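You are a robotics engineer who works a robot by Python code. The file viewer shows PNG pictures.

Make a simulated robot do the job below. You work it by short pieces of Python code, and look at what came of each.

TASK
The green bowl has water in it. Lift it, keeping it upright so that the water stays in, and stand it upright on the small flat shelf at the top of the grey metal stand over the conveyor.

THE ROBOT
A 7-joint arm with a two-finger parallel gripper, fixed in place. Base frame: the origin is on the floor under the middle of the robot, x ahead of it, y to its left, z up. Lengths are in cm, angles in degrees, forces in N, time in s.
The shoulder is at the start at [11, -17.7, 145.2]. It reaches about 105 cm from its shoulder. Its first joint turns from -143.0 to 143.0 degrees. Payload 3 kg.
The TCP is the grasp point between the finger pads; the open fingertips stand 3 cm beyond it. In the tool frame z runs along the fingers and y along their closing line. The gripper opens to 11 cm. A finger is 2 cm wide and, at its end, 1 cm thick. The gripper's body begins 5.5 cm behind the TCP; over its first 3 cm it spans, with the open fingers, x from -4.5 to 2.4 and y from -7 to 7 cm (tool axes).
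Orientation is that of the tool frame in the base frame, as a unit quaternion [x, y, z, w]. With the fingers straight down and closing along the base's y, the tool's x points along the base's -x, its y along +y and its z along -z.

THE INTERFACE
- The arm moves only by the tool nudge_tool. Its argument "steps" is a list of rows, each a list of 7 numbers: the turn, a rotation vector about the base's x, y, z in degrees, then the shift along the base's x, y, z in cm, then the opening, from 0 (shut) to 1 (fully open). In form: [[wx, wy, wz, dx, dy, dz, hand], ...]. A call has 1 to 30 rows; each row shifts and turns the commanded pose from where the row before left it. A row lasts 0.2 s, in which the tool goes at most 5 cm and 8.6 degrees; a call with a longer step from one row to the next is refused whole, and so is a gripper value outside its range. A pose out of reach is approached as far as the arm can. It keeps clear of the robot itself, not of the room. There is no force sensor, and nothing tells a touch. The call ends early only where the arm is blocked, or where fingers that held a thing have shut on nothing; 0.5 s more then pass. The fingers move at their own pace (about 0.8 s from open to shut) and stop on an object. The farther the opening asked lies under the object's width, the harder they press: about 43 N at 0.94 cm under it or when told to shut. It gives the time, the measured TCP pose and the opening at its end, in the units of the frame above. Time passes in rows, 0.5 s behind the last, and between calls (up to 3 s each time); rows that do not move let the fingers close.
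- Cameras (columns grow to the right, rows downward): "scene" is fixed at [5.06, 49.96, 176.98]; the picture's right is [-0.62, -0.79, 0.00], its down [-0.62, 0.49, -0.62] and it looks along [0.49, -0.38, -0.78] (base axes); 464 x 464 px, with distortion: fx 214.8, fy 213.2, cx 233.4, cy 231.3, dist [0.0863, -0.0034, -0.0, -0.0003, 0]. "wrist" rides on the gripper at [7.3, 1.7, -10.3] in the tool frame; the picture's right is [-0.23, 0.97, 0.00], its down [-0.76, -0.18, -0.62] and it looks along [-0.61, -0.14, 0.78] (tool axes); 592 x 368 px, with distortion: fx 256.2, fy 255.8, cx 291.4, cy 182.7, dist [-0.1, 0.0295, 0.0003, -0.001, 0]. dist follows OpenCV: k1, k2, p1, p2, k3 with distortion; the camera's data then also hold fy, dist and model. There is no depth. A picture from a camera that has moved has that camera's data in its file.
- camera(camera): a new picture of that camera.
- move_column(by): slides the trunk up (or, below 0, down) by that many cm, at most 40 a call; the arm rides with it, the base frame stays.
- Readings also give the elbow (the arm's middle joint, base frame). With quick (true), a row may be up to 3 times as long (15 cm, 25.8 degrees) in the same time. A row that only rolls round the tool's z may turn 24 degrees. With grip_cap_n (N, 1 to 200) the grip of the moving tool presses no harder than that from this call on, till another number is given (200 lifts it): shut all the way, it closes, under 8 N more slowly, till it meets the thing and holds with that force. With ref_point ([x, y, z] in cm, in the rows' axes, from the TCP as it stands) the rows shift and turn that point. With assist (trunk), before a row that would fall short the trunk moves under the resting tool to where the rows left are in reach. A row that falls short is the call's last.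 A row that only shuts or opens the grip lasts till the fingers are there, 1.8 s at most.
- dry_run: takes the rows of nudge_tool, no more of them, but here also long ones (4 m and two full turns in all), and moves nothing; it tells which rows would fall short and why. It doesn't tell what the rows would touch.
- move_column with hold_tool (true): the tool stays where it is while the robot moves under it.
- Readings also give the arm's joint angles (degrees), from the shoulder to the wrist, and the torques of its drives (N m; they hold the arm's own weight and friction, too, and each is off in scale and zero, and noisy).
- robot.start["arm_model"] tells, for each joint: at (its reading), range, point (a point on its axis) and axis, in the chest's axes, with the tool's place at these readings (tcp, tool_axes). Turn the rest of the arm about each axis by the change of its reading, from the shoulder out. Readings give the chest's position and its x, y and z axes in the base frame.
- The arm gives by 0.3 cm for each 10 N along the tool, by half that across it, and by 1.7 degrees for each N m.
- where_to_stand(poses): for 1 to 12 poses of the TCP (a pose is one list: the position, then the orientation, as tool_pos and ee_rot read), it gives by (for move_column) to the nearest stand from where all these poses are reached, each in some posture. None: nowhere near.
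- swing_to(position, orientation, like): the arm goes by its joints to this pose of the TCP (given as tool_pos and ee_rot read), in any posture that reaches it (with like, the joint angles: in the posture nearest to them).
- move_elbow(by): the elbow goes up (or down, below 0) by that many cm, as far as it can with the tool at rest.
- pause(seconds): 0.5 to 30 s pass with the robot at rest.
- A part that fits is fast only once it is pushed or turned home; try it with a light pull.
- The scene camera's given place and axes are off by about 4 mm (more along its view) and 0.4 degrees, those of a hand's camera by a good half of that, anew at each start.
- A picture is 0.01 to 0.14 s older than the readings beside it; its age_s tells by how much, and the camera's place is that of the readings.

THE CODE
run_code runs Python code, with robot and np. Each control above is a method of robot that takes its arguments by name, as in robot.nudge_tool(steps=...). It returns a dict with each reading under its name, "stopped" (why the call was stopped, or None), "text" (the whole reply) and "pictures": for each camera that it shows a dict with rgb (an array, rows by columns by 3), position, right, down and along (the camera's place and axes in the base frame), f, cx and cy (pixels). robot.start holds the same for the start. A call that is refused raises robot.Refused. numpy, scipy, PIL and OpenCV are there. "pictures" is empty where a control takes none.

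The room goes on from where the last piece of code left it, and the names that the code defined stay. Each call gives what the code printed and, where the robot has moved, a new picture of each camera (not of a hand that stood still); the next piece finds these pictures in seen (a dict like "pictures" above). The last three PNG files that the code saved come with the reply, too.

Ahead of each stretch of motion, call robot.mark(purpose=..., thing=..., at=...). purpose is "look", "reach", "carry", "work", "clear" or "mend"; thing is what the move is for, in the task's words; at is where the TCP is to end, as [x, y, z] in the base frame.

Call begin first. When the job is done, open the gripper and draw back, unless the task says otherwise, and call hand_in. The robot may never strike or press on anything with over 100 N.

Request:
begin()

```text
The code runs in /workdir/runs/start0.
t: 0.0
tool_pos: [69.1, -14.12, 120.71]
ee_rot: [0.001, 1.0, 0.001, -0.001]
grip_width: 11.01
joint angles: [54.7, 37.4, -35.8, 5.6, -156.1, 39.3, -152.9]
joint torques: [0.79, 8.94, 4.84, 4.07, 0.09, 0.03, -0.1]
elbow: [49.89, -23.73, 141.08]
trunk travel left (down, up): [-75.9, 13.1]
chest position: [0.33, -0.24, 136.76]
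chest axes: [[1.0, 0.0, -0.0021], [0.0, 1.0, 0.0017], [0.0021, -0.0017, 1.0]]
at 0 s; pictures: scene, wrist
```

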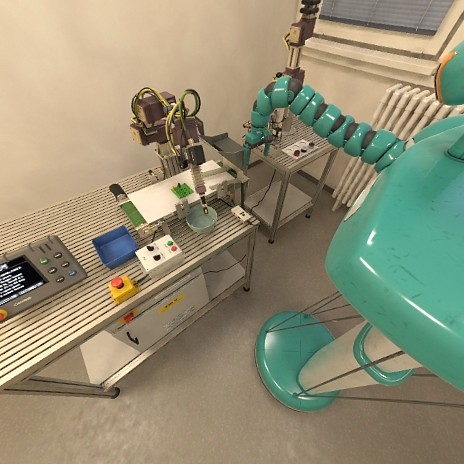

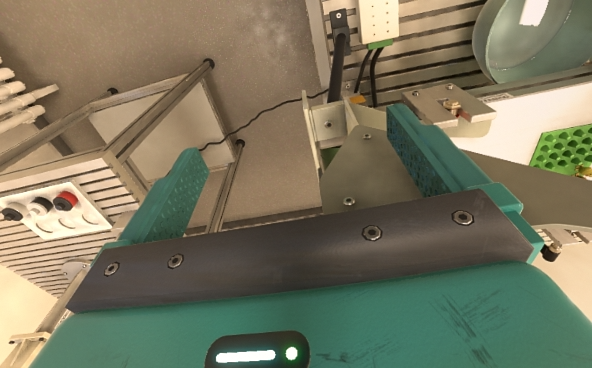

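```python
import cv2, json
from PIL import Image
S=robot.start
print(S.keys())
print(S['text'])
print(S['arm_model'])
for k,p in S['pictures'].items():
    print(k,{a:(b if a!='rgb' else b.shape) for a,b in p.items()})
def crop(p,box,scale,name):
    im=Image.fromarray(p['rgb']).crop(box)
    im=im.resize((int(im.width*scale),int(im.height*scale)),Image.BICUBIC); im.save(name)
sc0=S['pictures']['scene']; w0=S['pictures']['wrist']
crop(sc0,(120,80,290,270),6,'a.png')
crop(w0,(296,0,592,260),4,'b.png')
crop(sc0,(0,0,464,464),2.4,'c.png')
```

```text
dict_keys(['stopped', 'text', 't', 'tool_pos', 'ee_rot', 'grip_width', 'joint angles', 'joint torques', 'elbow', 'trunk travel left (down, up)', 'chest position', 'chest axes', 'pictures', 'arm_model'])
t: 0.0
tool_pos: [69.1, -14.12, 120.71]
ee_rot: [0.001, 1.0, 0.001, -0.001]
grip_width: 11.01
joint angles: [54.7, 37.4, -35.8, 5.6, -156.1, 39.3, -152.9]
joint torques: [0.79, 8.94, 4.84, 4.07, 0.09, 0.03, -0.1]
elbow: [49.89, -23.73, 141.08]
trunk travel left (down, up): [-75.9, 13.1]
chest position: [0.33, -0.24, 136.76]
chest axes: [[1.0, 0.0, -0.0021], [0.0, 1.0, 0.0017], [0.0021, -0.0017, 1.0]]
{'at': [54.71, 37.42, -35.75, 5.65, -156.11, 39.26, -152.89], 'range': [[-141.0, 141.0], [-24.0, 37.0], [-36.0, 36.0], [-17.0, 37.0], [-164.0, 164.0], [-39.0, 39.0], [-172.0, 172.0]], 'point': [[10.7, -17.47, 8.56], [16.65, -25.86, -6.79], [26.06, -32.57, -2.28], [49.38, -23.48, 4.36], [54.51, -20.84, 7.41], [68.52, -13.68, 3.84], [68.54, -13.7, -2.16]], 'axis': [[0.0021, -0.0017, -1.0], [-2.4487, -1.7332, -0.0021], [0.4416, -0.6217, -1.8489], [0.9898, -3.596, 1.4455], [0.7861, 0.4043, 0.4675], [-1.3669, 2.6705, -0.0108], [0.0032, -0.0024, -1.0]], 'slides': [False, False, False, False, False, False, False], 'tcp': [68.59, -13.73, -15.66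], 'tool_axes': [[-1.0, 0.0, -0.0032], [0.0, 1.0, -0.0024], [0.0032, -0.0024, -1.0]]}
scene {'position': array([  5.06,  49.96, 176.98]), 'right': array([-0.6196, -0.785 ,  0.    ]), 'down': array([-0.616 ,  0.4862, -0.6198]), 'along': array([ 0.4865, -0.384 , -0.7848]), 'f': 214.8, 'cx': 233.4, 'cy': 231.3, 'fy': 213.2, 'dist': array([ 0.0863, -0.0034, -0.    , -0.0003,  0.    ]), 'model': 'radial', 'age_s': 0.045, 'rgb': (464, 464, 3)}
wrist {'position': array([ 61.91, -12.53, 131.08]), 'right': array([0.227 , 0.9739, 0.0012]), 'down': array([ 0.7627, -0.1786,  0.6216]), 'along': array([ 0.6056, -0.1402, -0.7833]), 'f': 256.2, 'cx': 291.4, 'cy': 182.7, 'fy': 255.8, 'dist': array([-0.1   ,  0.0295,  0.0003, -0.001 ,  0.    ]), 'model': 'radial', 'age_s': 0.042, 'rgb': (368, 592, 3)}
at 0 s; pictures: a.png, b.png, c.png
```

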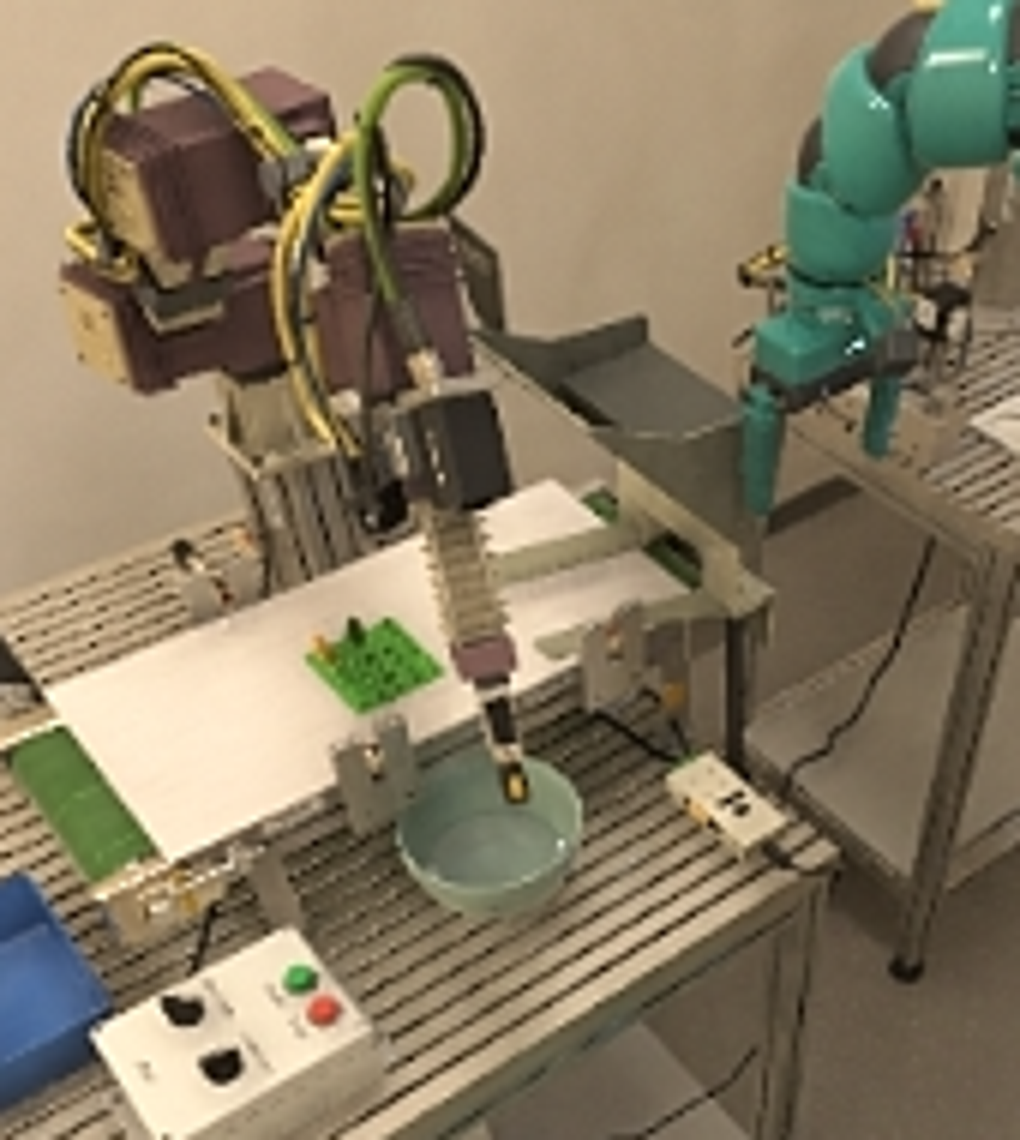

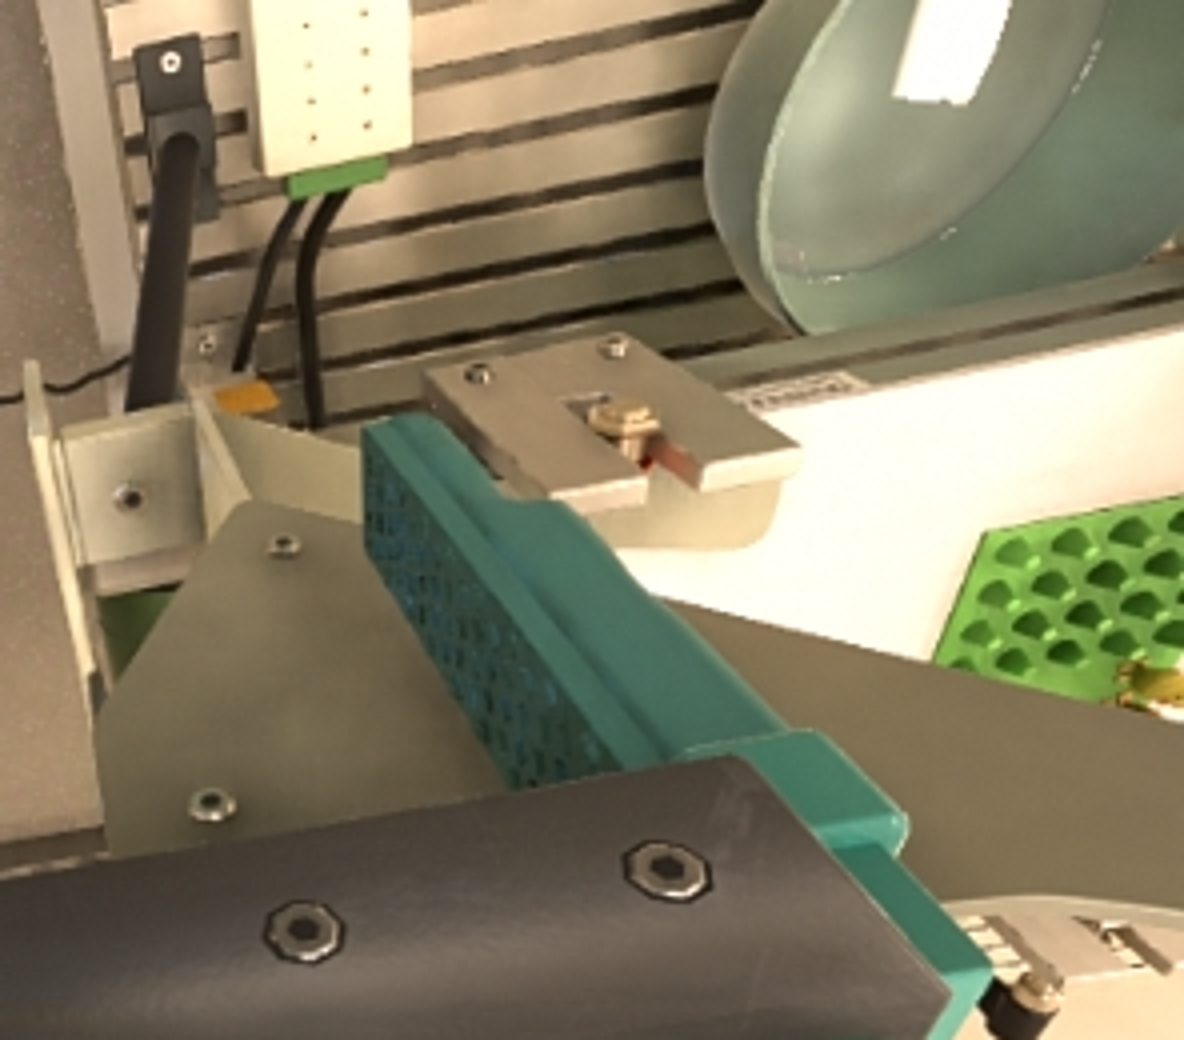

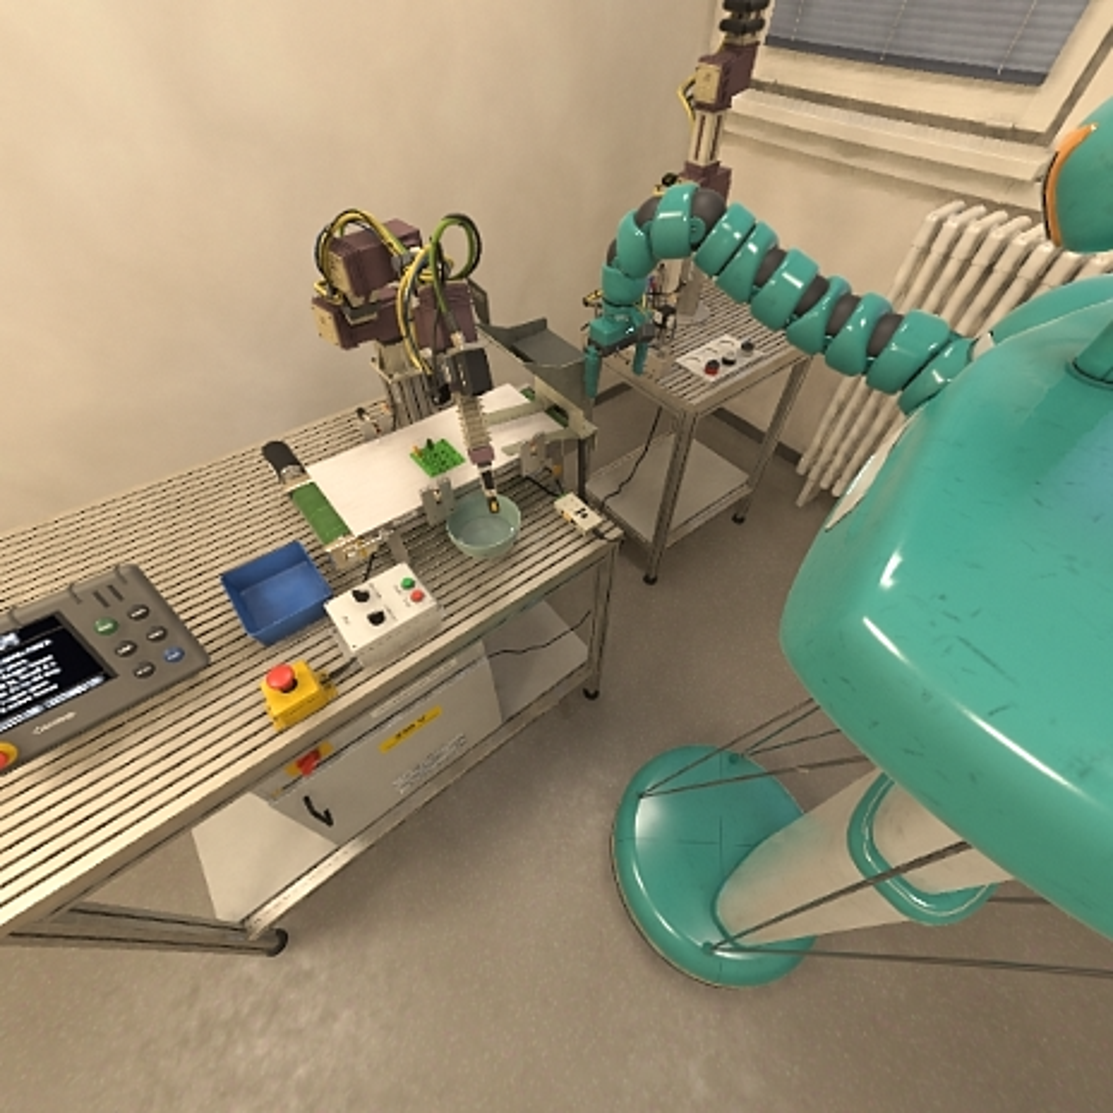

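```python
def avgpic(cam,n=8):
    ps=[robot.camera(camera=cam)['pictures'][cam] for i in range(n)]
    p=dict(ps[-1]); p['rgb']=np.mean([q['rgb'].astype(float) for q in ps],0).round().astype(np.uint8)
    return p
def Kof(p): return np.array([[p['f'],0,p['cx']],[0,p['fy'],p['cy']],[0,0,1.]])
def Rof(p): return np.array([p['right'],p['down'],p['along']])
def ray(p,uv):
    n=cv2.undistortPointsIter(np.array([[uv]],float),Kof(p),np.array(p['dist'],float),None,None,(3,100,1e-9))[0,0]
    d=Rof(p).T@np.array([n[0],n[1],1]); return np.array(p['position'],float),d/np.linalg.norm(d)
def proj(p,P):
    P=np.atleast_2d(np.array(P,float)); c=(P-p['position'])@Rof(p).T
    return cv2.projectPoints(c,np.zeros(3),np.zeros(3),Kof(p),np.array(p['dist'],float))[0][:,0]
def onz(p,uv,z):
    o,d=ray(p,uv); return o+d*(z-o[2])/d[2]
def tri(*obs):
    A=np.zeros((3,3));b=np.zeros(3)
    for p,uv in obs:
        o,d=ray(p,uv);M=np.eye(3)-np.outer(d,d);A+=M;b+=M@o
    X=np.linalg.solve(A,b)
    return X.round(2),[ (proj(p,X)[0]-uv).round(1) for p,uv in obs]
from PIL import ImageDraw
def gcrop(p,box,scale,name,step=10,pts=None,lines=None):
    im=Image.fromarray(p['rgb']).crop(box)
    im=im.resize((int(im.width*scale),int(im.height*scale)),Image.LANCZOS)
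    d=ImageDraw.Draw(im)
    f=lambda u,v:((u+.5-box[0])*scale,(v+.5-box[1])*scale)
    for u in range((box[0]//step+1)*step,box[2],step):
        x,_=f(u,0); d.line([(x,0),(x,8)],fill='red'); d.text((x+2,8),str(u),fill='red')
        for v in range((box[1]//step+1)*step,box[3],step):
            x,y=f(u,v); d.ellipse([x-1,y-1,x+1,y+1],fill='red')
    for v in range((box[1]//step+1)*step,box[3],step):
        _,y=f(0,v); d.line([(0,y),(8,y)],fill='red'); d.text((9,y-5),str(v),fill='red')
    if pts is not None:
        for u,v in proj(p,pts):
            x,y=f(u,v); d.ellipse([x-2,y-2,x+2,y+2],fill='magenta')
    if lines is not None:
        for L in lines:
            d.line([f(u,v) for u,v in proj(p,L)],fill='cyan')
    im.save(name)
sc=avgpic('scene',10); w1=avgpic('wrist',5)
gcrop(sc,(180,120,270,240),10,'a.png')
gcrop(w1,(290,0,592,270),4,'b.png',20)
print(robot.camera(camera='scene')['text'])
```

```text
taken
at 0 s; pictures: a.png, b.png
```

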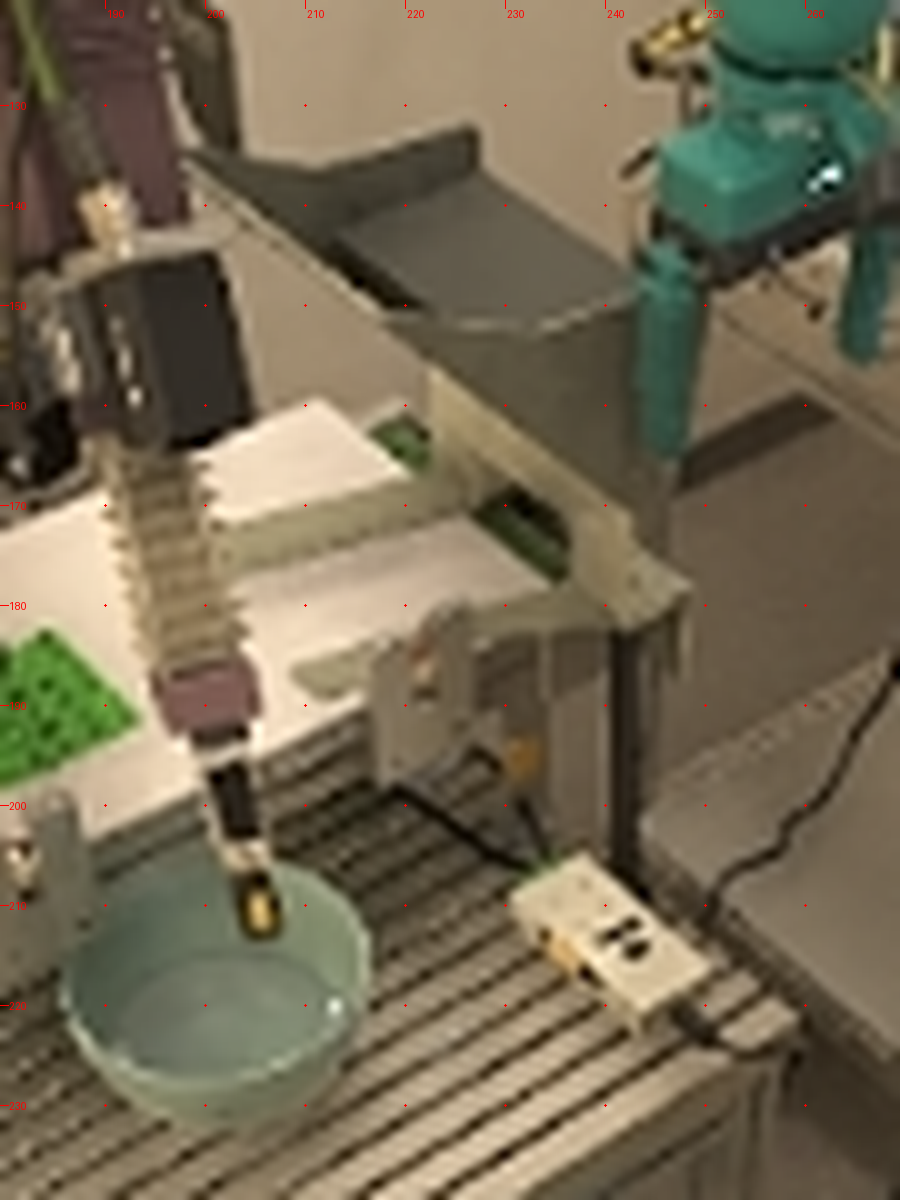

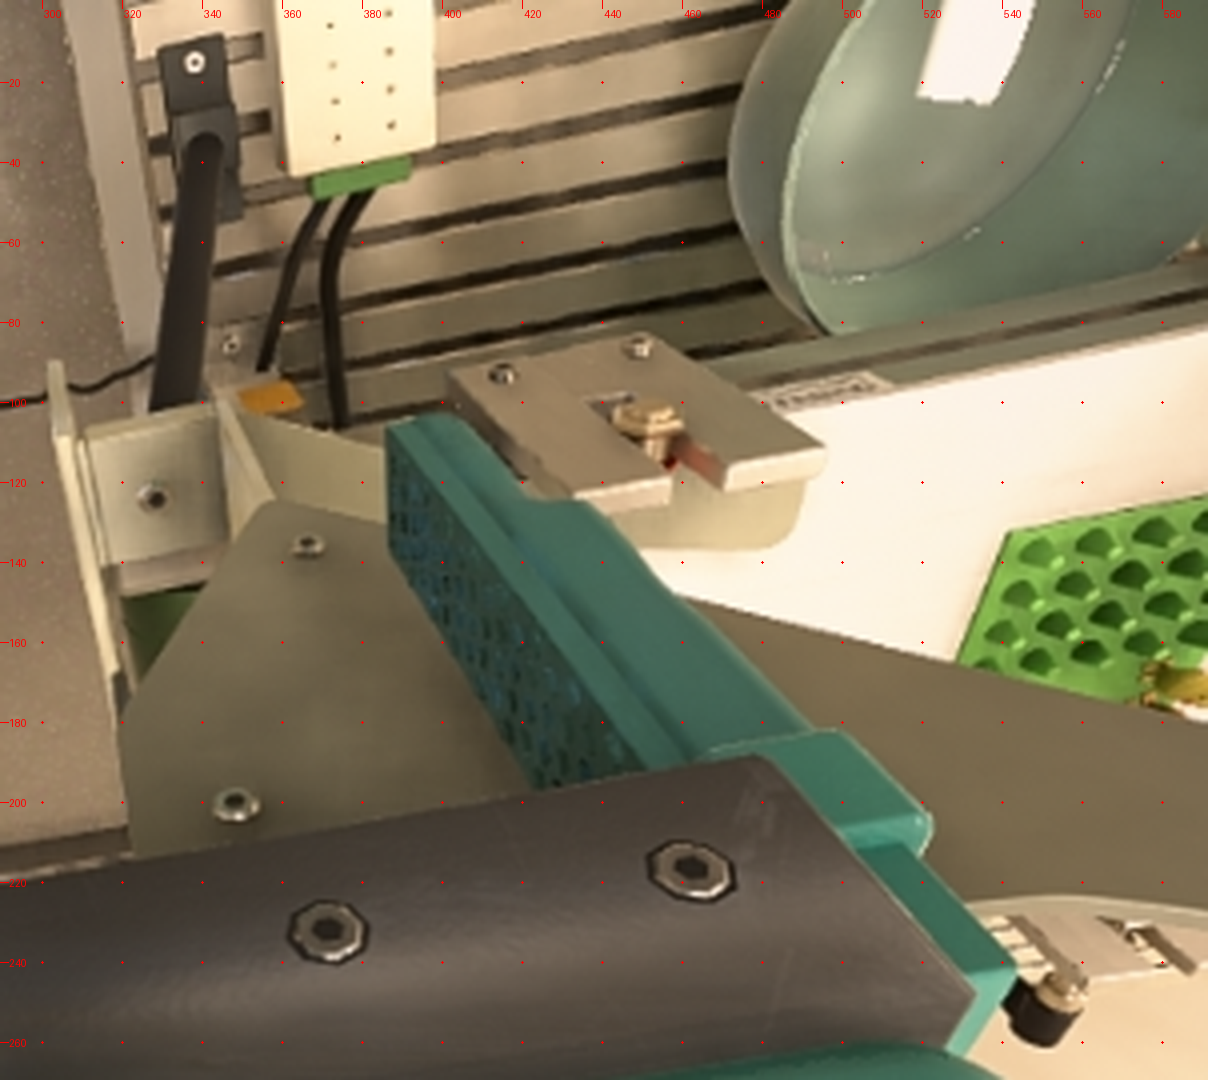

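```python
for n,a,b in [('box1',(362,43.5),(238,205)),('box2',(398,35.5),(230.5,209.5)),('orange',(357,99),(231.5,195.3)),('brk',(495,111),(216.7,184)),('tray',(541,132),(193.3,191.3)),('sens',(451,103),(221.7,186.5))]:
    print(n,tri((w1,a),(sc,b)))
print(proj(sc,[[69.1,-14.12+6,117.7],[69.1,-14.12-6,117.7]]))
gcrop(sc,(180,195,225,240),20,'a.png',5)
gcrop(w1,(450,0,592,110),8,'b.png',10)
gcrop(sc,(125,80,225,220),8,'c.png',10)
```

```text
box1 (array([69.94, -4.51, 93.23]), [array([0.2, 0.2]), array([0.1, 0. ])])
box2 (array([70.06,  0.55, 92.77]), [array([0.4, 0.6]), array([0.2, 0.1])])
orange (array([77.42, -5.97, 94.11]), [array([0.7, 1. ]), array([0.3, 0.2])])
brk (array([ 75.29,   4.68, 108.79]), [array([1.1, 2.2]), array([0.3, 0.4])])
tray (array([ 81.93,  14.5 , 104.72]), [array([1.2, 2.5]), array([0.4, 0.6])])
sens (array([ 75.14,   1.86, 105.85]), [array([1.3, 2.5]), array([0.4, 0.4])])
[[246.20644116 164.751053  ]
 [265.27154522 155.3988822 ]]
at 0 s; pictures: a.png, b.png, c.png
```

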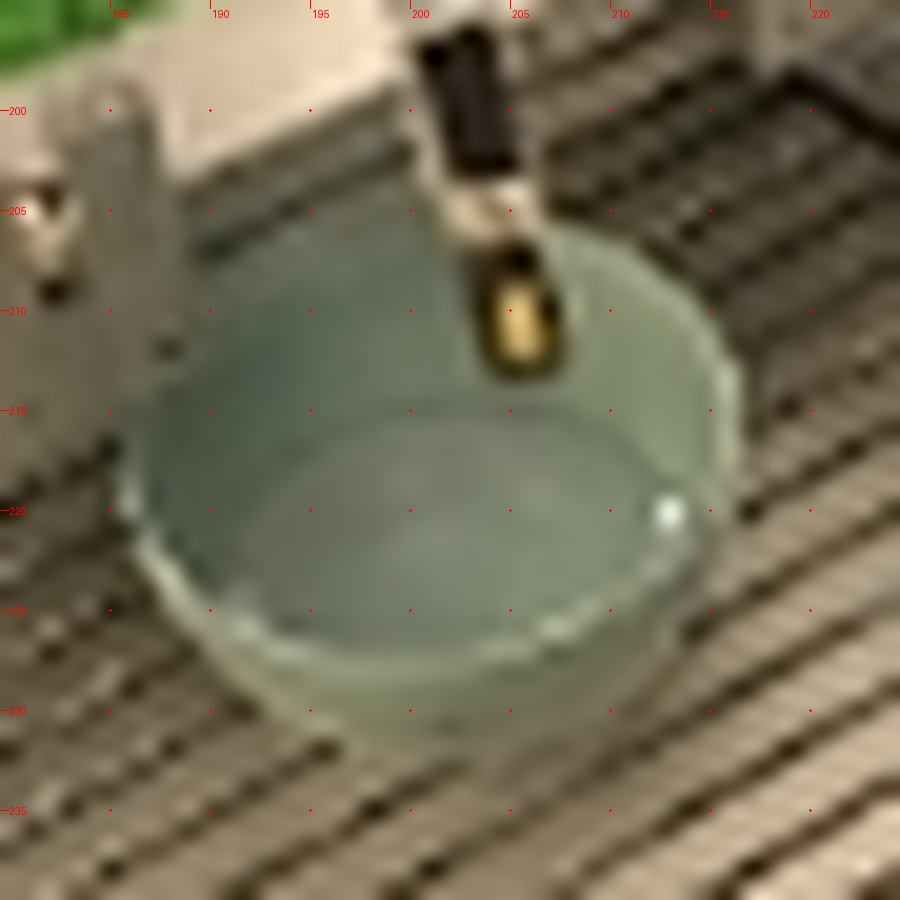

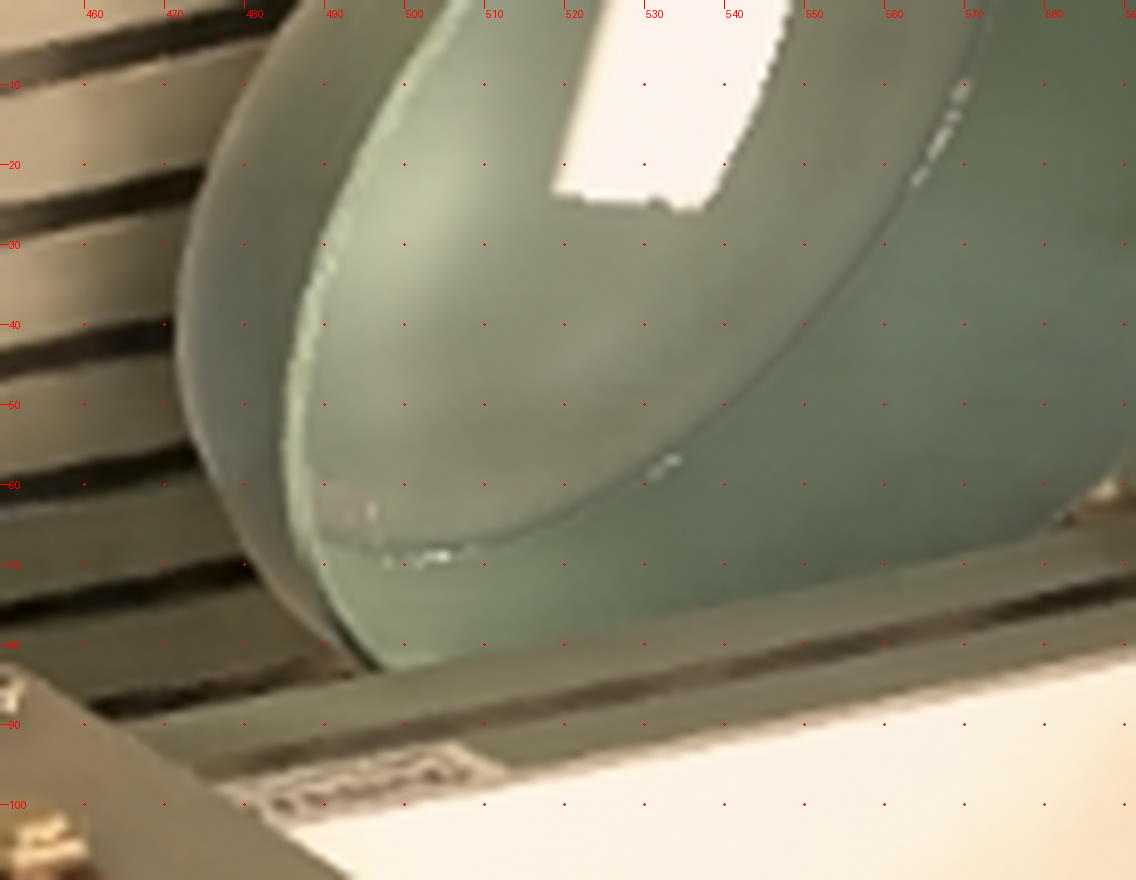

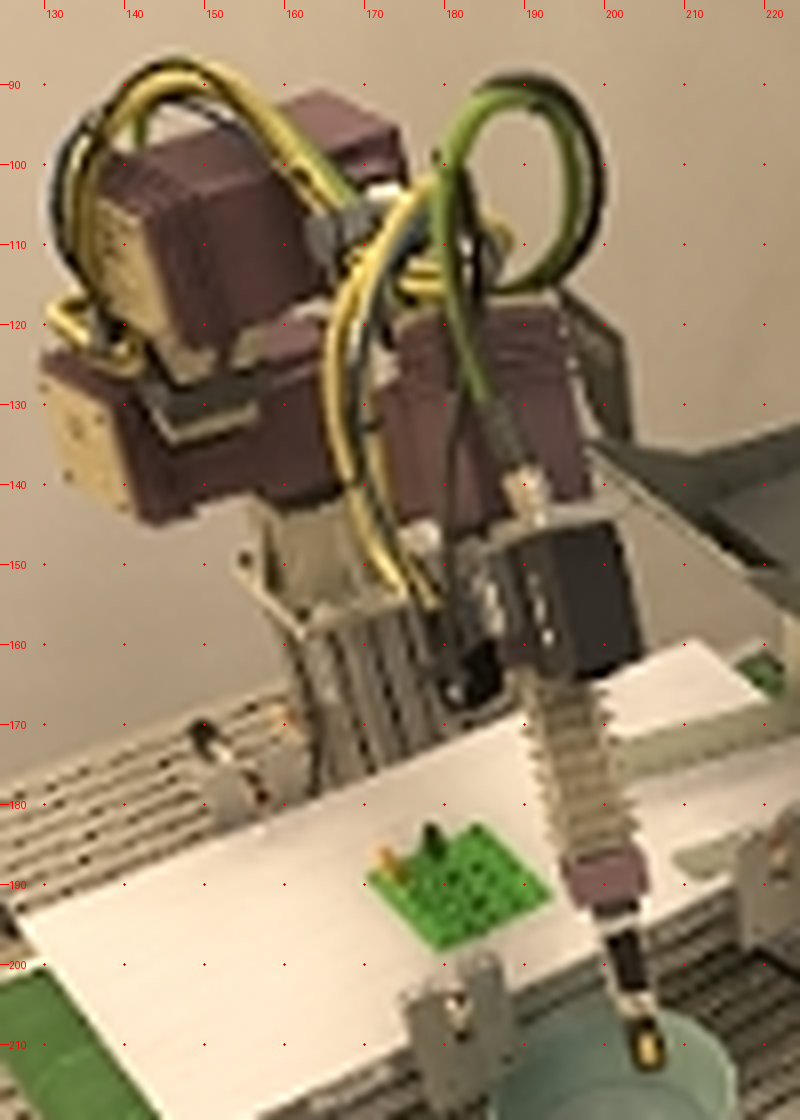

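```python
from scipy.optimize import least_squares
def circ(c,r,n=720):
    t=np.linspace(0,2*np.pi,n); return np.c_[c[0]+r*np.cos(t),c[1]+r*np.sin(t),np.full(n,c[2])]
def cres(p,c,r,pts):
    q=proj(p,circ(c,r,1500)); out=[]
    for uv in pts:
        d=np.linalg.norm(q-uv,axis=1); i=min(max(d.argmin(),1),len(q)-2); t=q[i+1]-q[i-1]; t/=np.linalg.norm(t); e=np.array(uv)-q[i]; out.append(t[0]*e[1]-t[1]*e[0])
    return out
rs=[(185.8,219),(187.8,223.5),(191.7,226.2),(197,227.8),(202,227.7),(207.2,226),(212,223),(215.8,217.5),(215.8,213.5),(213.5,209.5),(210,206.8),(207,206),(187,213.5)]
rw=[(507.5,0),(500,11),(494,22),(490,32),(487,43),(486,55),(487,65),(490,73),(495,80),(585,60),(590,55)]
f=lambda x: cres(sc,x[:3],x[3],rs)+[.5*e for e in cres(w1,x[:3],x[3],rw)]
r=least_squares(f,[70,17,98,7.5]); print(r.x,np.round(r.fun,1))
rim=r.x
ws=[(191.5,221),(195,217),(200,214.8),(205,214.6),(210,216),(213,218.5)]
ww=[(490,66.5),(500,68),(510,67),(520,63.5),(530,57.5),(540,50),(550,40),(560,27),(568,12),(573,0)]
f=lambda x: cres(sc,x[:3],x[3],ws)+[.5*e for e in cres(w1,x[:3],x[3],ww)]
r=least_squares(f,[70,17,95,7.]); print(r.x,np.round(r.fun,1))
for z in [100,105,110,115,120,125,130]: print(z,onz(sc,(205.6,213),z).round(1))
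for uv in [(259,221),(0,386),(0,225),(160,166)]: print(uv,onz(sc,uv,90.5).round(1))
print('feet',onz(sc,(246,290),0).round(1),onz(sc,(115,394),0).round(1))
for z in [112,115,118,121,124]:
    print(z,[onz(sc,uv,z).round(1) for uv in [(227,137),(212.5,143),(243,147.5),(222,150.5),(232,152.5)]])
```

```text
[72.00197126 17.63610264 97.27616598  7.50064294] [ 0.2  0.3  0.1  0.1 -0.  -0.4 -0.5 -0.2 -0.1  0.1  0.4  0.2  0.   0.
  0.1  0.2  0.1  0.2  0.1  0.  -0.2 -0.4  0.  -0.2]
[71.76896814 17.47198368 92.22746185  5.95726437] [ 0.3  0.2  0.2 -0.  -0.  -0.   0.  -0.2 -0.   0.  -0.1 -0.  -0.  -0.
 -0.2  0.1]
100 [ 70.2  15.8 100. ]
105 [ 66.   18.1 105. ]
110 [ 61.7  20.3 110. ]
115 [ 57.5  22.5 115. ]
120 [ 53.3  24.7 120. ]
125 [ 49.1  26.9 125. ]
130 [ 44.8  29.1 130. ]
(259, 221) [55.7 -7.4 90.5]
(0, 386) [ 55.2 100.8  90.5]
(0, 225) [131.7  93.8  90.5]
(160, 166) [132.3  11.4  90.5]
feet [57.3 -5.1  0. ] [ 57.7 103.3   0. ]
112 [array([102.5, -22.3, 112. ]), array([102.4, -12. , 112. ]), array([ 88.4, -22.5, 112. ]), array([ 93.2, -11.7, 112. ]), array([ 88.3, -14.8, 112. ])]
115 [array([ 98. , -18.9, 115. ]), array([ 97.9,  -9.1, 115. ]), array([ 84.6, -19.2, 115. ]), array([ 89.1,  -8.9, 115. ]), array([ 84.5, -11.8, 115. ])]
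118 [array([ 93.5, -15.6, 118. ]), array([ 93.5,  -6.3, 118. ]), array([ 80.7, -15.8, 118. ]), array([ 85.,  -6., 118.]), array([ 80.7,  -8.8, 118. ])]
121 [array([ 89. , -12.3, 121. ]), array([ 89. ,  -3.4, 121. ]), array([ 76.9, -12.5, 121. ]), array([ 81. ,  -3.2, 121. ]), array([ 76.8,  -5.9, 121. ])]
124 [array([ 84.5,  -8.9, 124. ]), array([ 84.5,  -0.6, 124. ]), array([ 73. ,  -9.2, 124. ]), array([ 76.9,  -0.4, 124. ]), array([ 73. ,  -2.9, 124. ])]
at 0 s; pictures: none, as the robot has not moved
```

```python
from scipy.spatial.transform import Rotation as Ro, Slerp
R0=Ro.from_quat([0,1,0,0])
def ori(yaw,roll,pitch):
    # pitch: fingers lean forward (+x); roll: fingers lean toward +y; then yaw
    return Ro.from_euler('z',yaw,degrees=True)*Ro.from_euler('x',roll,degrees=True)*Ro.from_euler('y',-pitch,degrees=True)*R0
cur=dict(p=np.array(S['tool_pos'],float),R=Ro.from_quat(S['ee_rot']))
def longrows(wps,hand=1):
    p,R=cur['p'],cur['R']; rows=[]
    for q,Q in wps:
        rows.append([*(Q*R.inv()).as_rotvec(degrees=True),*(np.array(q)-p),hand]); p,R=np.array(q,float),Q
    return [[float(v) for v in r] for r in rows]
Rc=(Ro.from_quat(S['ee_rot']).inv().as_matrix()@Rof(w0).T); pc=Ro.from_quat(S['ee_rot']).inv().apply(w0['position']-np.array(S['tool_pos']))
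def vcam(p,R):
    c=dict(w1); M=R.as_matrix()@Rc; c['position']=np.array(p)+R.apply(pc); c['right'],c['down'],c['along']=M.T; return c
def onx(p,uv,x):
    o,d=ray(p,uv); return o+d*(x-o[0])/d[0]
for x in [77,79,81,83]:
    print(x,'w',[onx(w1,uv,x)[1:].round(1).tolist() for uv in [(356,125),(319,181),(460,148),(592,178),(535,224),(560,223),(592,227),(348,200)]])
    print(x,'s',[onx(sc,uv,x)[1:].round(1).tolist() for uv in [(243,173),(222.5,155.5),(198,135.5),(243,148.5),(232,152.5),(222,151.5)]])
for p,o in [((56,0,124),(0,12,35)),((60,-2,124),(0,20,35)),((60,-2,124),(15,15,35)),((62,-4,122),(20,15,35))]:
    R=ori(*o); c=vcam(p,R)
    print(p,o,c['position'].round(1),proj(c,[[66,18.1,105],[61.7,20.3,110],[57.5,22.5,115],[53.3,24.7,120],[72,17.6,97],[87,-11,118]]).round().tolist())
    print(robot.dry_run(steps=longrows([(p,R),((64,8,106),ori(-10,12,30)),((70.7,10.4,96),ori(-10,12,30))]))['text'])
```

```text
77 w [[-7.9, 102.6], [-13.3, 112.1], [0.3, 111.0], [6.6, 117.5], [0.4, 120.6], [1.8, 120.9], [3.1, 121.5], [-11.2, 115.3]]
77 s [[-13.3, 106.2], [-0.6, 121.4], [10.4, 134.1], [-12.6, 120.4], [-6.0, 120.8], [-0.4, 123.5]]
79 w [[-7.3, 98.8], [-13.5, 109.6], [2.0, 108.3], [9.1, 115.7], [2.1, 119.2], [3.7, 119.5], [5.2, 120.2], [-11.0, 113.2]]
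79 s [[-15.1, 104.2], [-2.0, 119.9], [9.3, 132.9], [-14.4, 118.8], [-7.6, 119.3], [-1.8, 122.0]]
81 w [[-6.7, 95.0], [-13.6, 107.0], [3.7, 105.6], [11.6, 113.9], [3.8, 117.9], [5.6, 118.1], [7.2, 118.9], [-10.8, 111.1]]
81 s [[-16.8, 102.2], [-3.4, 118.4], [8.2, 131.7], [-16.1, 117.2], [-9.1, 117.7], [-3.2, 120.5]]
83 w [[-6.1, 91.2], [-13.7, 104.5], [5.4, 103.0], [14.2, 112.1], [5.5, 116.5], [7.5, 116.8], [9.3, 117.6], [-10.6, 109.0]]
83 s [[-18.6, 100.3], [-4.8, 116.8], [7.1, 130.5], [-17.9, 115.7], [-10.7, 116.2], [-4.6, 119.0]]
(56, 0, 124) (0, 12, 35) [ 44.2   0.7 128.6] [[402.0, -10.0], [463.0, -31.0], [578.0, -79.0], [1304.0, -491.0], [364.0, -3.0], [255.0, 219.0]]
would fall short: row 1, 2, 3 (row 1: joint 2, 3, 6 at its end (1 is at the shoulder); short by 19.3 cm and 37.0 degrees; another posture of the arm reaches the last pose; with assist the robot looks for a place from which the rows are in reach)
(60, -2, 124) (0, 20, 35) [ 48.2  -2.  128.6] [[390.0, -61.0], [466.0, -113.0], [695.0, -315.0], [6015.0, -5130.0], [344.0, -36.0], [257.0, 220.0]]
would fall short: row 1, 2, 3 (row 1: joint 2, 3, 6 at its end (1 is at the shoulder); short by 15.3 cm and 39.0 degrees; another posture of the arm reaches the last pose; with assist the robot looks for a place from which the rows are in reach)
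(60, -2, 124) (15, 15, 35) [ 48.4  -4.7 128.6] [[387.0, -3.0], [449.0, -19.0], [548.0, -49.0], [869.0, -195.0], [341.0, 5.0], [211.0, 229.0]]
would fall short: row 1, 2, 3 (row 1: joint 2, 3, 6 at its end (1 is at the shoulder); short by 15.3 cm and 38.0 degrees; another posture of the arm reaches the last pose; with assist the robot looks for a place from which the rows are in reach)
(62, -4, 122) (20, 15, 35) [ 50.7  -7.7 126.6] [[407.0, 5.0], [476.0, -8.0], [587.0, -35.0], [981.0, -188.0], [354.0, 12.0], [210.0, 239.0]]
would fall short: row 1, 2, 3 (row 1: joint 2, 3, 6 at its end (1 is at the shoulder); short by 12.2 cm and 40.0 degrees; another posture of the arm reaches the last pose; with assist the robot looks for a place from which the rows are in reach)
at 0 s; pictures: scene, wrist
```

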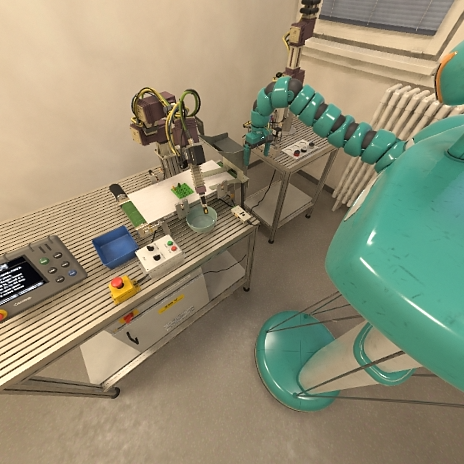

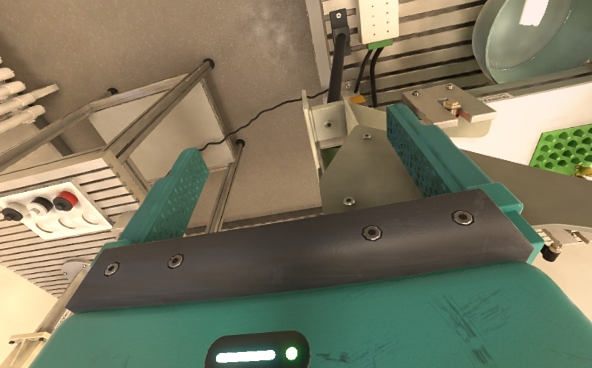

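```python
AM=S['arm_model']; q0=np.array(AM['at']); rng=np.array(AM['range'],float); PT=np.array(AM['point']); AX=np.array(AM['axis'])
CH=np.array(S['chest position']); CA=np.array(S['chest axes']).T
def fk(q,dz=0,full=False):
    R=np.eye(3); t=np.zeros(3); pts=[]
    for i in range(7):
        pts.append(R@PT[i]+t)
        Ri=cv2.Rodrigues(AX[i]*np.radians(q[i]-q0[i]))[0]
        t=t+R@(PT[i]-Ri@PT[i]); R=R@Ri
    p=R@np.array(AM['tcp'])+t; M=R@np.array(AM['tool_axes']).T
    w=lambda v: CA@v+CH+[0,0,dz]
    if full: return np.array([w(v) for v in pts+[p]])
    return w(p),CA@M
def ik(p,R,qi,dz=0,m=0):
    M=R.as_matrix()
    def f(q):
        a,B=fk(q,dz); return np.r_[a-p,30*cv2.Rodrigues(B@M.T)[0].ravel(),1e-3*(q-qi)]
    r=least_squares(f,np.clip(qi,rng[:,0]+m+.01,rng[:,1]-m-.01),bounds=(rng[:,0]+m,rng[:,1]-m),max_nfev=60)
    return r.x,np.linalg.norm(r.fun[:6])
print(fk(q0,full=True).round(1)); print(fk(np.zeros(7),full=True).round(1))
rs_=np.random.RandomState(0)
def sols(p,R,dz=0,n=12):
    out=[]
    for i in range(n):
        q,e=ik(np.array(p,float),R,q0 if i==0 else rs_.uniform(rng[:,0],rng[:,1]),dz)
        if e<.1 or i==0: out.append((q.round().tolist(),round(e,1),fk(q,dz,True)[3].round().tolist()))
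    return out
for p,o in [((70.7,10.4,96),(-10,12,30)),((68,11.3,96),(-35,12,0)),((79,-15,127),(-10,12,30)),((77,-14,127),(-35,12,0))]:
    print(p,o)
    for s in sols(p,ori(*o)): print('  ',s)
```

```text
[[ 11.  -17.7 145.3]
 [ 17.  -26.1 129.9]
 [ 26.4 -32.8 134.4]
 [ 49.7 -23.7 141. ]
 [ 54.9 -21.1 144. ]
 [ 68.9 -13.9 140.4]
 [ 68.9 -13.9 134.4]
 [ 68.9 -13.9 120.9]]
[[ 11.  -17.7 145.3]
 [ 21.3 -17.7 129.9]
 [ 21.3 -13.9 118.1]
 [ 25.1 -13.9  92.5]
 [ 25.1 -13.9  85.9]
 [ 35.6 -13.9  73.7]
 [ 35.6 -13.9  67.7]
 [ 35.6 -13.9  54.2]]
(70.7, 10.4, 96) (-10, 12, 30)
   ([-61.0, 25.0, 27.0, -0.0, -164.0, 16.0, -162.0], np.float64(0.0), [44.0, 6.0, 126.0])
   ([-24.0, 13.0, 1.0, 12.0, -6.0, -19.0, 39.0], np.float64(0.0), [43.0, -0.0, 103.0])
   ([-9.0, 28.0, -4.0, -14.0, -108.0, -2.0, 136.0], np.float64(0.0), [57.0, -3.0, 130.0])
   ([18.0, 25.0, -36.0, -5.0, 131.0, 16.0, -90.0], np.float64(0.0), [49.0, -0.0, 128.0])
   ([-42.0, 13.0, 13.0, 10.0, 13.0, -17.0, 38.0], np.float64(0.0), [42.0, -0.0, 105.0])
   ([15.0, 9.0, -25.0, 9.0, -55.0, -16.0, 44.0], np.float64(0.0), [43.0, -2.0, 106.0])
   ([4.0, 11.0, -19.0, 11.0, -40.0, -17.0, 39.0], np.float64(0.0), [43.0, -0.0, 105.0])
   ([23.0, 9.0, -28.0, 6.0, -68.0, -15.0, 53.0], np.float64(0.0), [44.0, -5.0, 108.0])
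   ([-65.0, 15.0, 32.0, 12.0, -147.0, 26.0, -142.0], np.float64(0.0), [41.0, 1.0, 116.0])
(68, 11.3, 96) (-35, 12, 0)
   ([-47.0, 27.0, 20.0, -0.0, -164.0, 25.0, -140.0], np.float64(0.0), [49.0, 4.0, 128.0])
   ([-10.0, 15.0, -9.0, 9.0, -7.0, -24.0, 59.0], np.float64(0.0), [47.0, 1.0, 107.0])
   ([-47.0, 27.0, 20.0, -0.0, -164.0, 25.0, -140.0], np.float64(0.0), [49.0, 4.0, 128.0])
   ([-35.0, 16.0, 9.0, 7.0, 19.0, -23.0, 53.0], np.float64(0.0), [46.0, 2.0, 109.0])
   ([-48.0, 17.0, 16.0, 2.0, 30.0, -20.0, 44.0], np.float64(0.0), [45.0, 5.0, 112.0])
(79, -15, 127) (-10, 12, 30)
   ([58.0, 37.0, -36.0, 8.0, -164.0, 32.0, -142.0], np.float64(0.4), [49.0, -26.0, 141.0])
   ([-26.0, 27.0, 21.0, 5.0, 18.0, -25.0, 0.0], np.float64(0.0), [54.0, -11.0, 129.0])
   ([-26.0, 27.0, 20.0, 6.0, 18.0, -25.0, 1.0], np.float64(0.0), [54.0, -11.0, 129.0])
   ([-10.0, 26.0, 9.0, 10.0, 13.0, -29.0, 9.0], np.float64(0.0), [57.0, -14.0, 125.0])
   ([-38.0, 31.0, 27.0, -2.0, 13.0, -18.0, -8.0], np.float64(0.0), [50.0, -9.0, 136.0])
   ([20.0, 25.0, -15.0, 11.0, -6.0, -30.0, 19.0], np.float64(0.0), [58.0, -17.0, 125.0])
   ([-34.0, 29.0, 25.0, 1.0, 17.0, -21.0, -6.0], np.float64(0.0), [52.0, -9.0, 133.0])
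   ([-19.0, 26.0, 16.0, 8.0, 17.0, -27.0, 5.0], np.float64(0.0), [56.0, -13.0, 127.0])
(77, -14, 127) (-35, 12, 0)
   ([36.0, 36.0, -21.0, 6.0, -156.0, 39.0, -128.0], np.float64(0.0), [54.0, -24.0, 143.0])
   ([35.0, 37.0, -20.0, 4.0, -155.0, 38.0, -129.0], np.float64(0.0), [54.0, -23.0, 145.0])
   ([-16.0, 32.0, 13.0, -2.0, 9.0, -27.0, 25.0], np.float64(0.0), [56.0, -12.0, 137.0])
   ([32.0, 31.0, -22.0, 0.0, 9.0, -28.0, 48.0], np.float64(0.0), [57.0, -20.0, 135.0])
   ([35.0, 37.0, -25.0, -9.0, 28.0, -20.0, 38.0], np.float64(0.0), [53.0, -18.0, 144.0])
   ([-15.0, 36.0, 13.0, -11.0, 3.0, -20.0, 24.0], np.float64(0.0), [54.0, -13.0, 145.0])
   ([35.0, 37.0, -20.0, 4.0, -155.0, 38.0, -129.0], np.float64(0.0), [54.0, -23.0, 145.0])
   ([35.0, 37.0, -20.0, 4.0, -155.0, 38.0, -129.0], np.float64(0.0), [54.0, -23.0, 145.0])
at 0 s; pictures: none, as the robot has not moved
```

```python
cand=[onz(sc,(205.6,213),z) for z in (100,105,110,115,120)]
print(proj(w1,cand).round())
for p,o in [((63,-6,114),(0,12,0)),((62,-4,112),(10,15,0)),((62,-4,112),(20,20,0)),((60,-2,110),(15,15,0)),((60,-2,110),(25,15,0)),((60,-2,110),(25,15,15)),((58,0,108),(10,15,0)),((58,0,108),(20,20,10)),((56,2,108),(0,15,0))]:
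    R=ori(*o); c=vcam(p,R)
    print(p,o,c['position'].round(1),proj(c,cand+[[72,17.6,97]]).round().tolist())
    print('   ',robot.dry_run(steps=longrows([((66,-13,120.2),ori(0,3,0)),(p,R)]))['text'], ik(np.array(p),R,q0)[0].round())
for p in [(67,-14,120.7),(66,-12,120.7),(66,-12,119.5),(66,-10,119)]:
  for o in [(0,0,0),(0,0,-5),(0,5,0),(0,0,5)]:
    print(p,o,robot.dry_run(steps=longrows([(p,ori(*o))]))['text'][:110],[round(ik(np.array(p),ori(*o),q0,dz)[1],1) for dz in (0,5,10,13)])
```

```text
[[ 5.6300000e+02  1.7000000e+01]
 [ 7.2700000e+02 -8.1000000e+01]
 [ 2.2890000e+03 -1.0120000e+03]
 [ 1.6300900e+05 -9.6056000e+04]
 [-3.7499555e+07  2.1962646e+07]]
(63, -6, 114) (0, 12, 0) [ 55.8  -6.6 124.5] [[458.0, 100.0], [523.0, 68.0], [663.0, -0.0], [2372.0, -839.0], [1201245.0, -587466.0], [451.0, 102.0]]
    would fall short: row 1, 2 (row 1: joint 2, 3, 6 at its end (1 is at the shoulder); short by 3.0 cm and 3.0 degrees; no clear posture reaches the last pose from here; it does with the tool turned by [11.0, -10.0, -2.0] degrees about the base axes; with assist the robot looks for a place from which the rows are in reach) [  49.   37.  -36.   -0. -147.   31. -155.]
(62, -4, 112) (10, 15, 0) [ 55.1  -6.4 122.4] [[428.0, 145.0], [488.0, 127.0], [585.0, 97.0], [964.0, -17.0], [20332.0, -5846.0], [421.0, 145.0]]
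    would fall short: row 1, 2 (row 1: joint 2, 3, 6 at its end (1 is at the shoulder); short by 3.0 cm and 3.0 degrees; no clear posture reaches the last pose from here; it does with the tool turned by [12.0, -8.0, -3.0] degrees about the base axes; with assist the robot looks for a place from which the rows are in reach) [  47.   37.  -36.   -2. -144.   29. -168.]
(62, -4, 112) (20, 20, 0) [ 55.9  -8.4 122.3] [[397.0, 168.0], [452.0, 155.0], [528.0, 138.0], [664.0, 106.0], [1563.0, -90.0], [389.0, 168.0]]
    would fall short: row 1, 2 (row 1: joint 2, 3, 6 at its end (1 is at the shoulder); short by 3.0 cm and 3.0 degrees; no clear posture reaches the last pose from here; it does with the tool turned by [-5.0, 13.0, 5.0] degrees about the base axes; with assist the robot looks for a place from which the rows are in reach) [  49.   35.  -36.    0. -145.   32. -172.]
(60, -2, 110) (15, 15, 0) [ 53.3  -5.  120.4] [[411.0, 182.0], [471.0, 173.0], [563.0, 158.0], [824.0, 121.0], [9231.0, -1036.0], [405.0, 179.0]]
    would fall short: row 1, 2 (row 1: joint 2, 3, 6 at its end (1 is at the shoulder); short by 3.0 cm and 3.0 degrees; the last pose is in reach with the trunk moved by 10.0 cm; with assist the robot looks for a place from which the rows are in reach) [  43.   37.  -36.   -4. -144.   27. -172.]
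(60, -2, 110) (25, 15, 0) [ 53.9  -6.1 120.4] [[391.0, 204.0], [449.0, 201.0], [531.0, 197.0], [688.0, 192.0], [2193.0, 176.0], [384.0, 200.0]]
    would fall short: row 1, 2 (row 1: joint 2, 3, 6 at its end (1 is at the shoulder); short by 3.0 cm and 3.0 degrees; no clear posture reaches the last pose from here; it does with the tool turned by [14.0, -5.0, -3.0] degrees about the base axes; with assist the robot looks for a place from which the rows are in reach) [  42.   36.  -36.   -1. -150.   31. -172.]
(60, -2, 110) (25, 15, 15) [ 51.5  -6.6 118.3] [[382.0, 161.0], [438.0, 162.0], [516.0, 164.0], [648.0, 166.0], [1436.0, 159.0], [376.0, 155.0]]
    would fall short: row 1, 2 (row 1: joint 2, 3, 6 at its end (1 is at the shoulder); short by 3.0 cm and 3.0 degrees; another posture of the arm reaches the last pose; with assist the robot looks for a place from which the rows are in reach) [  40.   37.  -36.   -4. -148.   25. -172.]
(58, 0, 108) (10, 15, 0) [ 51.1  -2.4 118.4] [[413.0, 197.0], [475.0, 189.0], [575.0, 176.0], [966.0, 139.0], [44260.0, -4088.0], [408.0, 191.0]]
    would fall short: row 1, 2 (row 1: joint 2, 3, 6 at its end (1 is at the shoulder); short by 3.0 cm and 3.0 degrees; the last pose is in reach with the trunk moved by 10.0 cm; with assist the robot looks for a place from which the rows are in reach) [  39.   37.  -36.   -7. -142.   23. -172.]
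(58, 0, 108) (20, 20, 10) [ 50.2  -4.5 116.9] [[376.0, 187.0], [433.0, 185.0], [513.0, 181.0], [654.0, 175.0], [1735.0, 139.0], [369.0, 180.0]]
    would fall short: row 1, 2 (row 1: joint 2, 3, 6 at its end (1 is at the shoulder); short by 3.0 cm and 3.0 degrees; another posture of the arm reaches the last pose; with assist the robot looks for a place from which the rows are in reach) [  39.   37.  -36.   -6. -144.   23. -172.]
(56, 2, 108) (0, 15, 0) [ 48.8   0.9 118.4] [[416.0, 192.0], [474.0, 182.0], [573.0, 164.0], [1035.0, 99.0], [216119.0, -32221.0], [413.0, 184.0]]
    would fall short: row 1, 2 (row 1: joint 2, 3, 6 at its end (1 is at the shoulder); short by 3.0 cm and 3.0 degrees; the last pose is in reach with the trunk moved by 5.0 cm; with assist the robot looks for a place from which the rows are in reach) [  36.   37.  -36.   -8. -140.   21. -163.]
(67, -14, 120.7) (0, 0, 0) would fall short: row 1 (row 1: joint 2, 3, 6 at its end (1 is at the shoulder); short by 1.8 cm and 0.0 degre [np.float64(1.9), np.float64(1.7), np.float64(0.6), np.float64(0.0)]
(67, -14, 120.7) (0, 0, -5) would fall short: row 1 (row 1: joint 2, 3, 6 at its end (1 is at the shoulder); short by 1.8 cm and 4.0 degre [np.float64(1.9), np.float64(0.2), np.float64(0.0), np.float64(0.0)]
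(67, -14, 120.7) (0, 5, 0) would fall short: row 1 (row 1: joint 2, 3, 6 at its end (1 is at the shoulder); short by 1.7 cm and 4.0 degre [np.float64(1.3), np.float64(1.5), np.float64(0.5), np.float64(0.0)]
(67, -14, 120.7) (0, 0, 5) would fall short: row 1 (row 1: joint 2, 3, 6 at its end (1 is at the shoulder); short by 2.0 cm and 5.0 degre [np.float64(3.0), np.float64(3.2), np.float64(2.0), np.float64(0.7)]
(66, -12, 120.7) (0, 0, 0) would fall short: row 1 (row 1: joint 2, 3, 6 at its end (1 is at the shoulder); short by 2.9 cm and 1.0 degre [np.float64(2.6), np.float64(2.4), np.float64(1.3), np.float64(0.0)]
(66, -12, 120.7) (0, 0, -5) would fall short: row 1 (row 1: joint 2, 3, 6 at its end (1 is at the shoulder); short by 3.2 cm and 4.0 degre [np.float64(2.2), np.float64(0.9), np.float64(0.0), np.float64(0.0)]
(66, -12, 120.7) (0, 5, 0) would fall short: row 1 (row 1: joint 2, 3, 6 at its end (1 is at the shoulder); short by 3.0 cm and 4.0 degre [np.float64(2.1), np.float64(2.2), np.float64(1.1), np.float64(0.0)]
(66, -12, 120.7) (0, 0, 5) would fall short: row 1 (row 1: joint 2, 3, 6 at its end (1 is at the shoulder); short by 3.5 cm and 5.0 degre [np.float64(3.8), np.float64(3.9), np.float64(2.6), np.float64(1.3)]
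(66, -12, 119.5) (0, 0, 0) would fall short: row 1 (row 1: joint 2, 3, 6 at its end (1 is at the shoulder); short by 3.5 cm and 0.0 degre [np.float64(2.4), np.float64(2.2), np.float64(0.8), np.float64(0.0)]
(66, -12, 119.5) (0, 0, -5) would fall short: row 1 (row 1: joint 2, 3, 6 at its end (1 is at the shoulder); short by 3.1 cm and 4.0 degre [np.float64(1.4), np.float64(0.7), np.float64(0.0), np.float64(0.0)]
(66, -12, 119.5) (0, 5, 0) would fall short: row 1 (row 1: joint 2, 3, 6 at its end (1 is at the shoulder); short by 3.5 cm and 4.0 degre [np.float64(2.2), np.float64(2.1), np.float64(0.7), np.float64(0.0)]
(66, -12, 119.5) (0, 0, 5) would fall short: row 1 (row 1: joint 2, 3, 6 at its end (1 is at the shoulder); short by 3.7 cm and 5.0 degre [np.float64(3.9), np.float64(3.7), np.float64(2.1), np.float64(0.6)]
(66, -10, 119) (0, 0, 0) would fall short: row 1 (row 1: joint 2, 3, 6 at its end (1 is at the shoulder); short by 4.8 cm and 0.0 degre [np.float64(2.2), np.float64(1.9), np.float64(0.4), np.float64(0.0)]
(66, -10, 119) (0, 0, -5) would fall short: row 1 (row 1: joint 2, 3, 6 at its end (1 is at the shoulder); short by 3.7 cm and 3.0 degre [np.float64(0.9), np.float64(0.5), np.float64(0.0), np.float64(0.2)]
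(66, -10, 119) (0, 5, 0) would fall short: row 1 (row 1: joint 2, 3, 6 at its end (1 is at the shoulder); short by 4.7 cm and 4.0 degre [np.float64(2.1), np.float64(1.9), np.float64(0.4), np.float64(0.0)]
(66, -10, 119) (0, 0, 5) would fall short: row 1 (row 1: joint 2, 3, 6 at its end (1 is at the shoulder); short by 5.1 cm and 5.0 degre [np.float64(3.7), np.float64(3.4), np.float64(1.7), np.float64(0.1)]
at 0 s; pictures: scene, wrist
```

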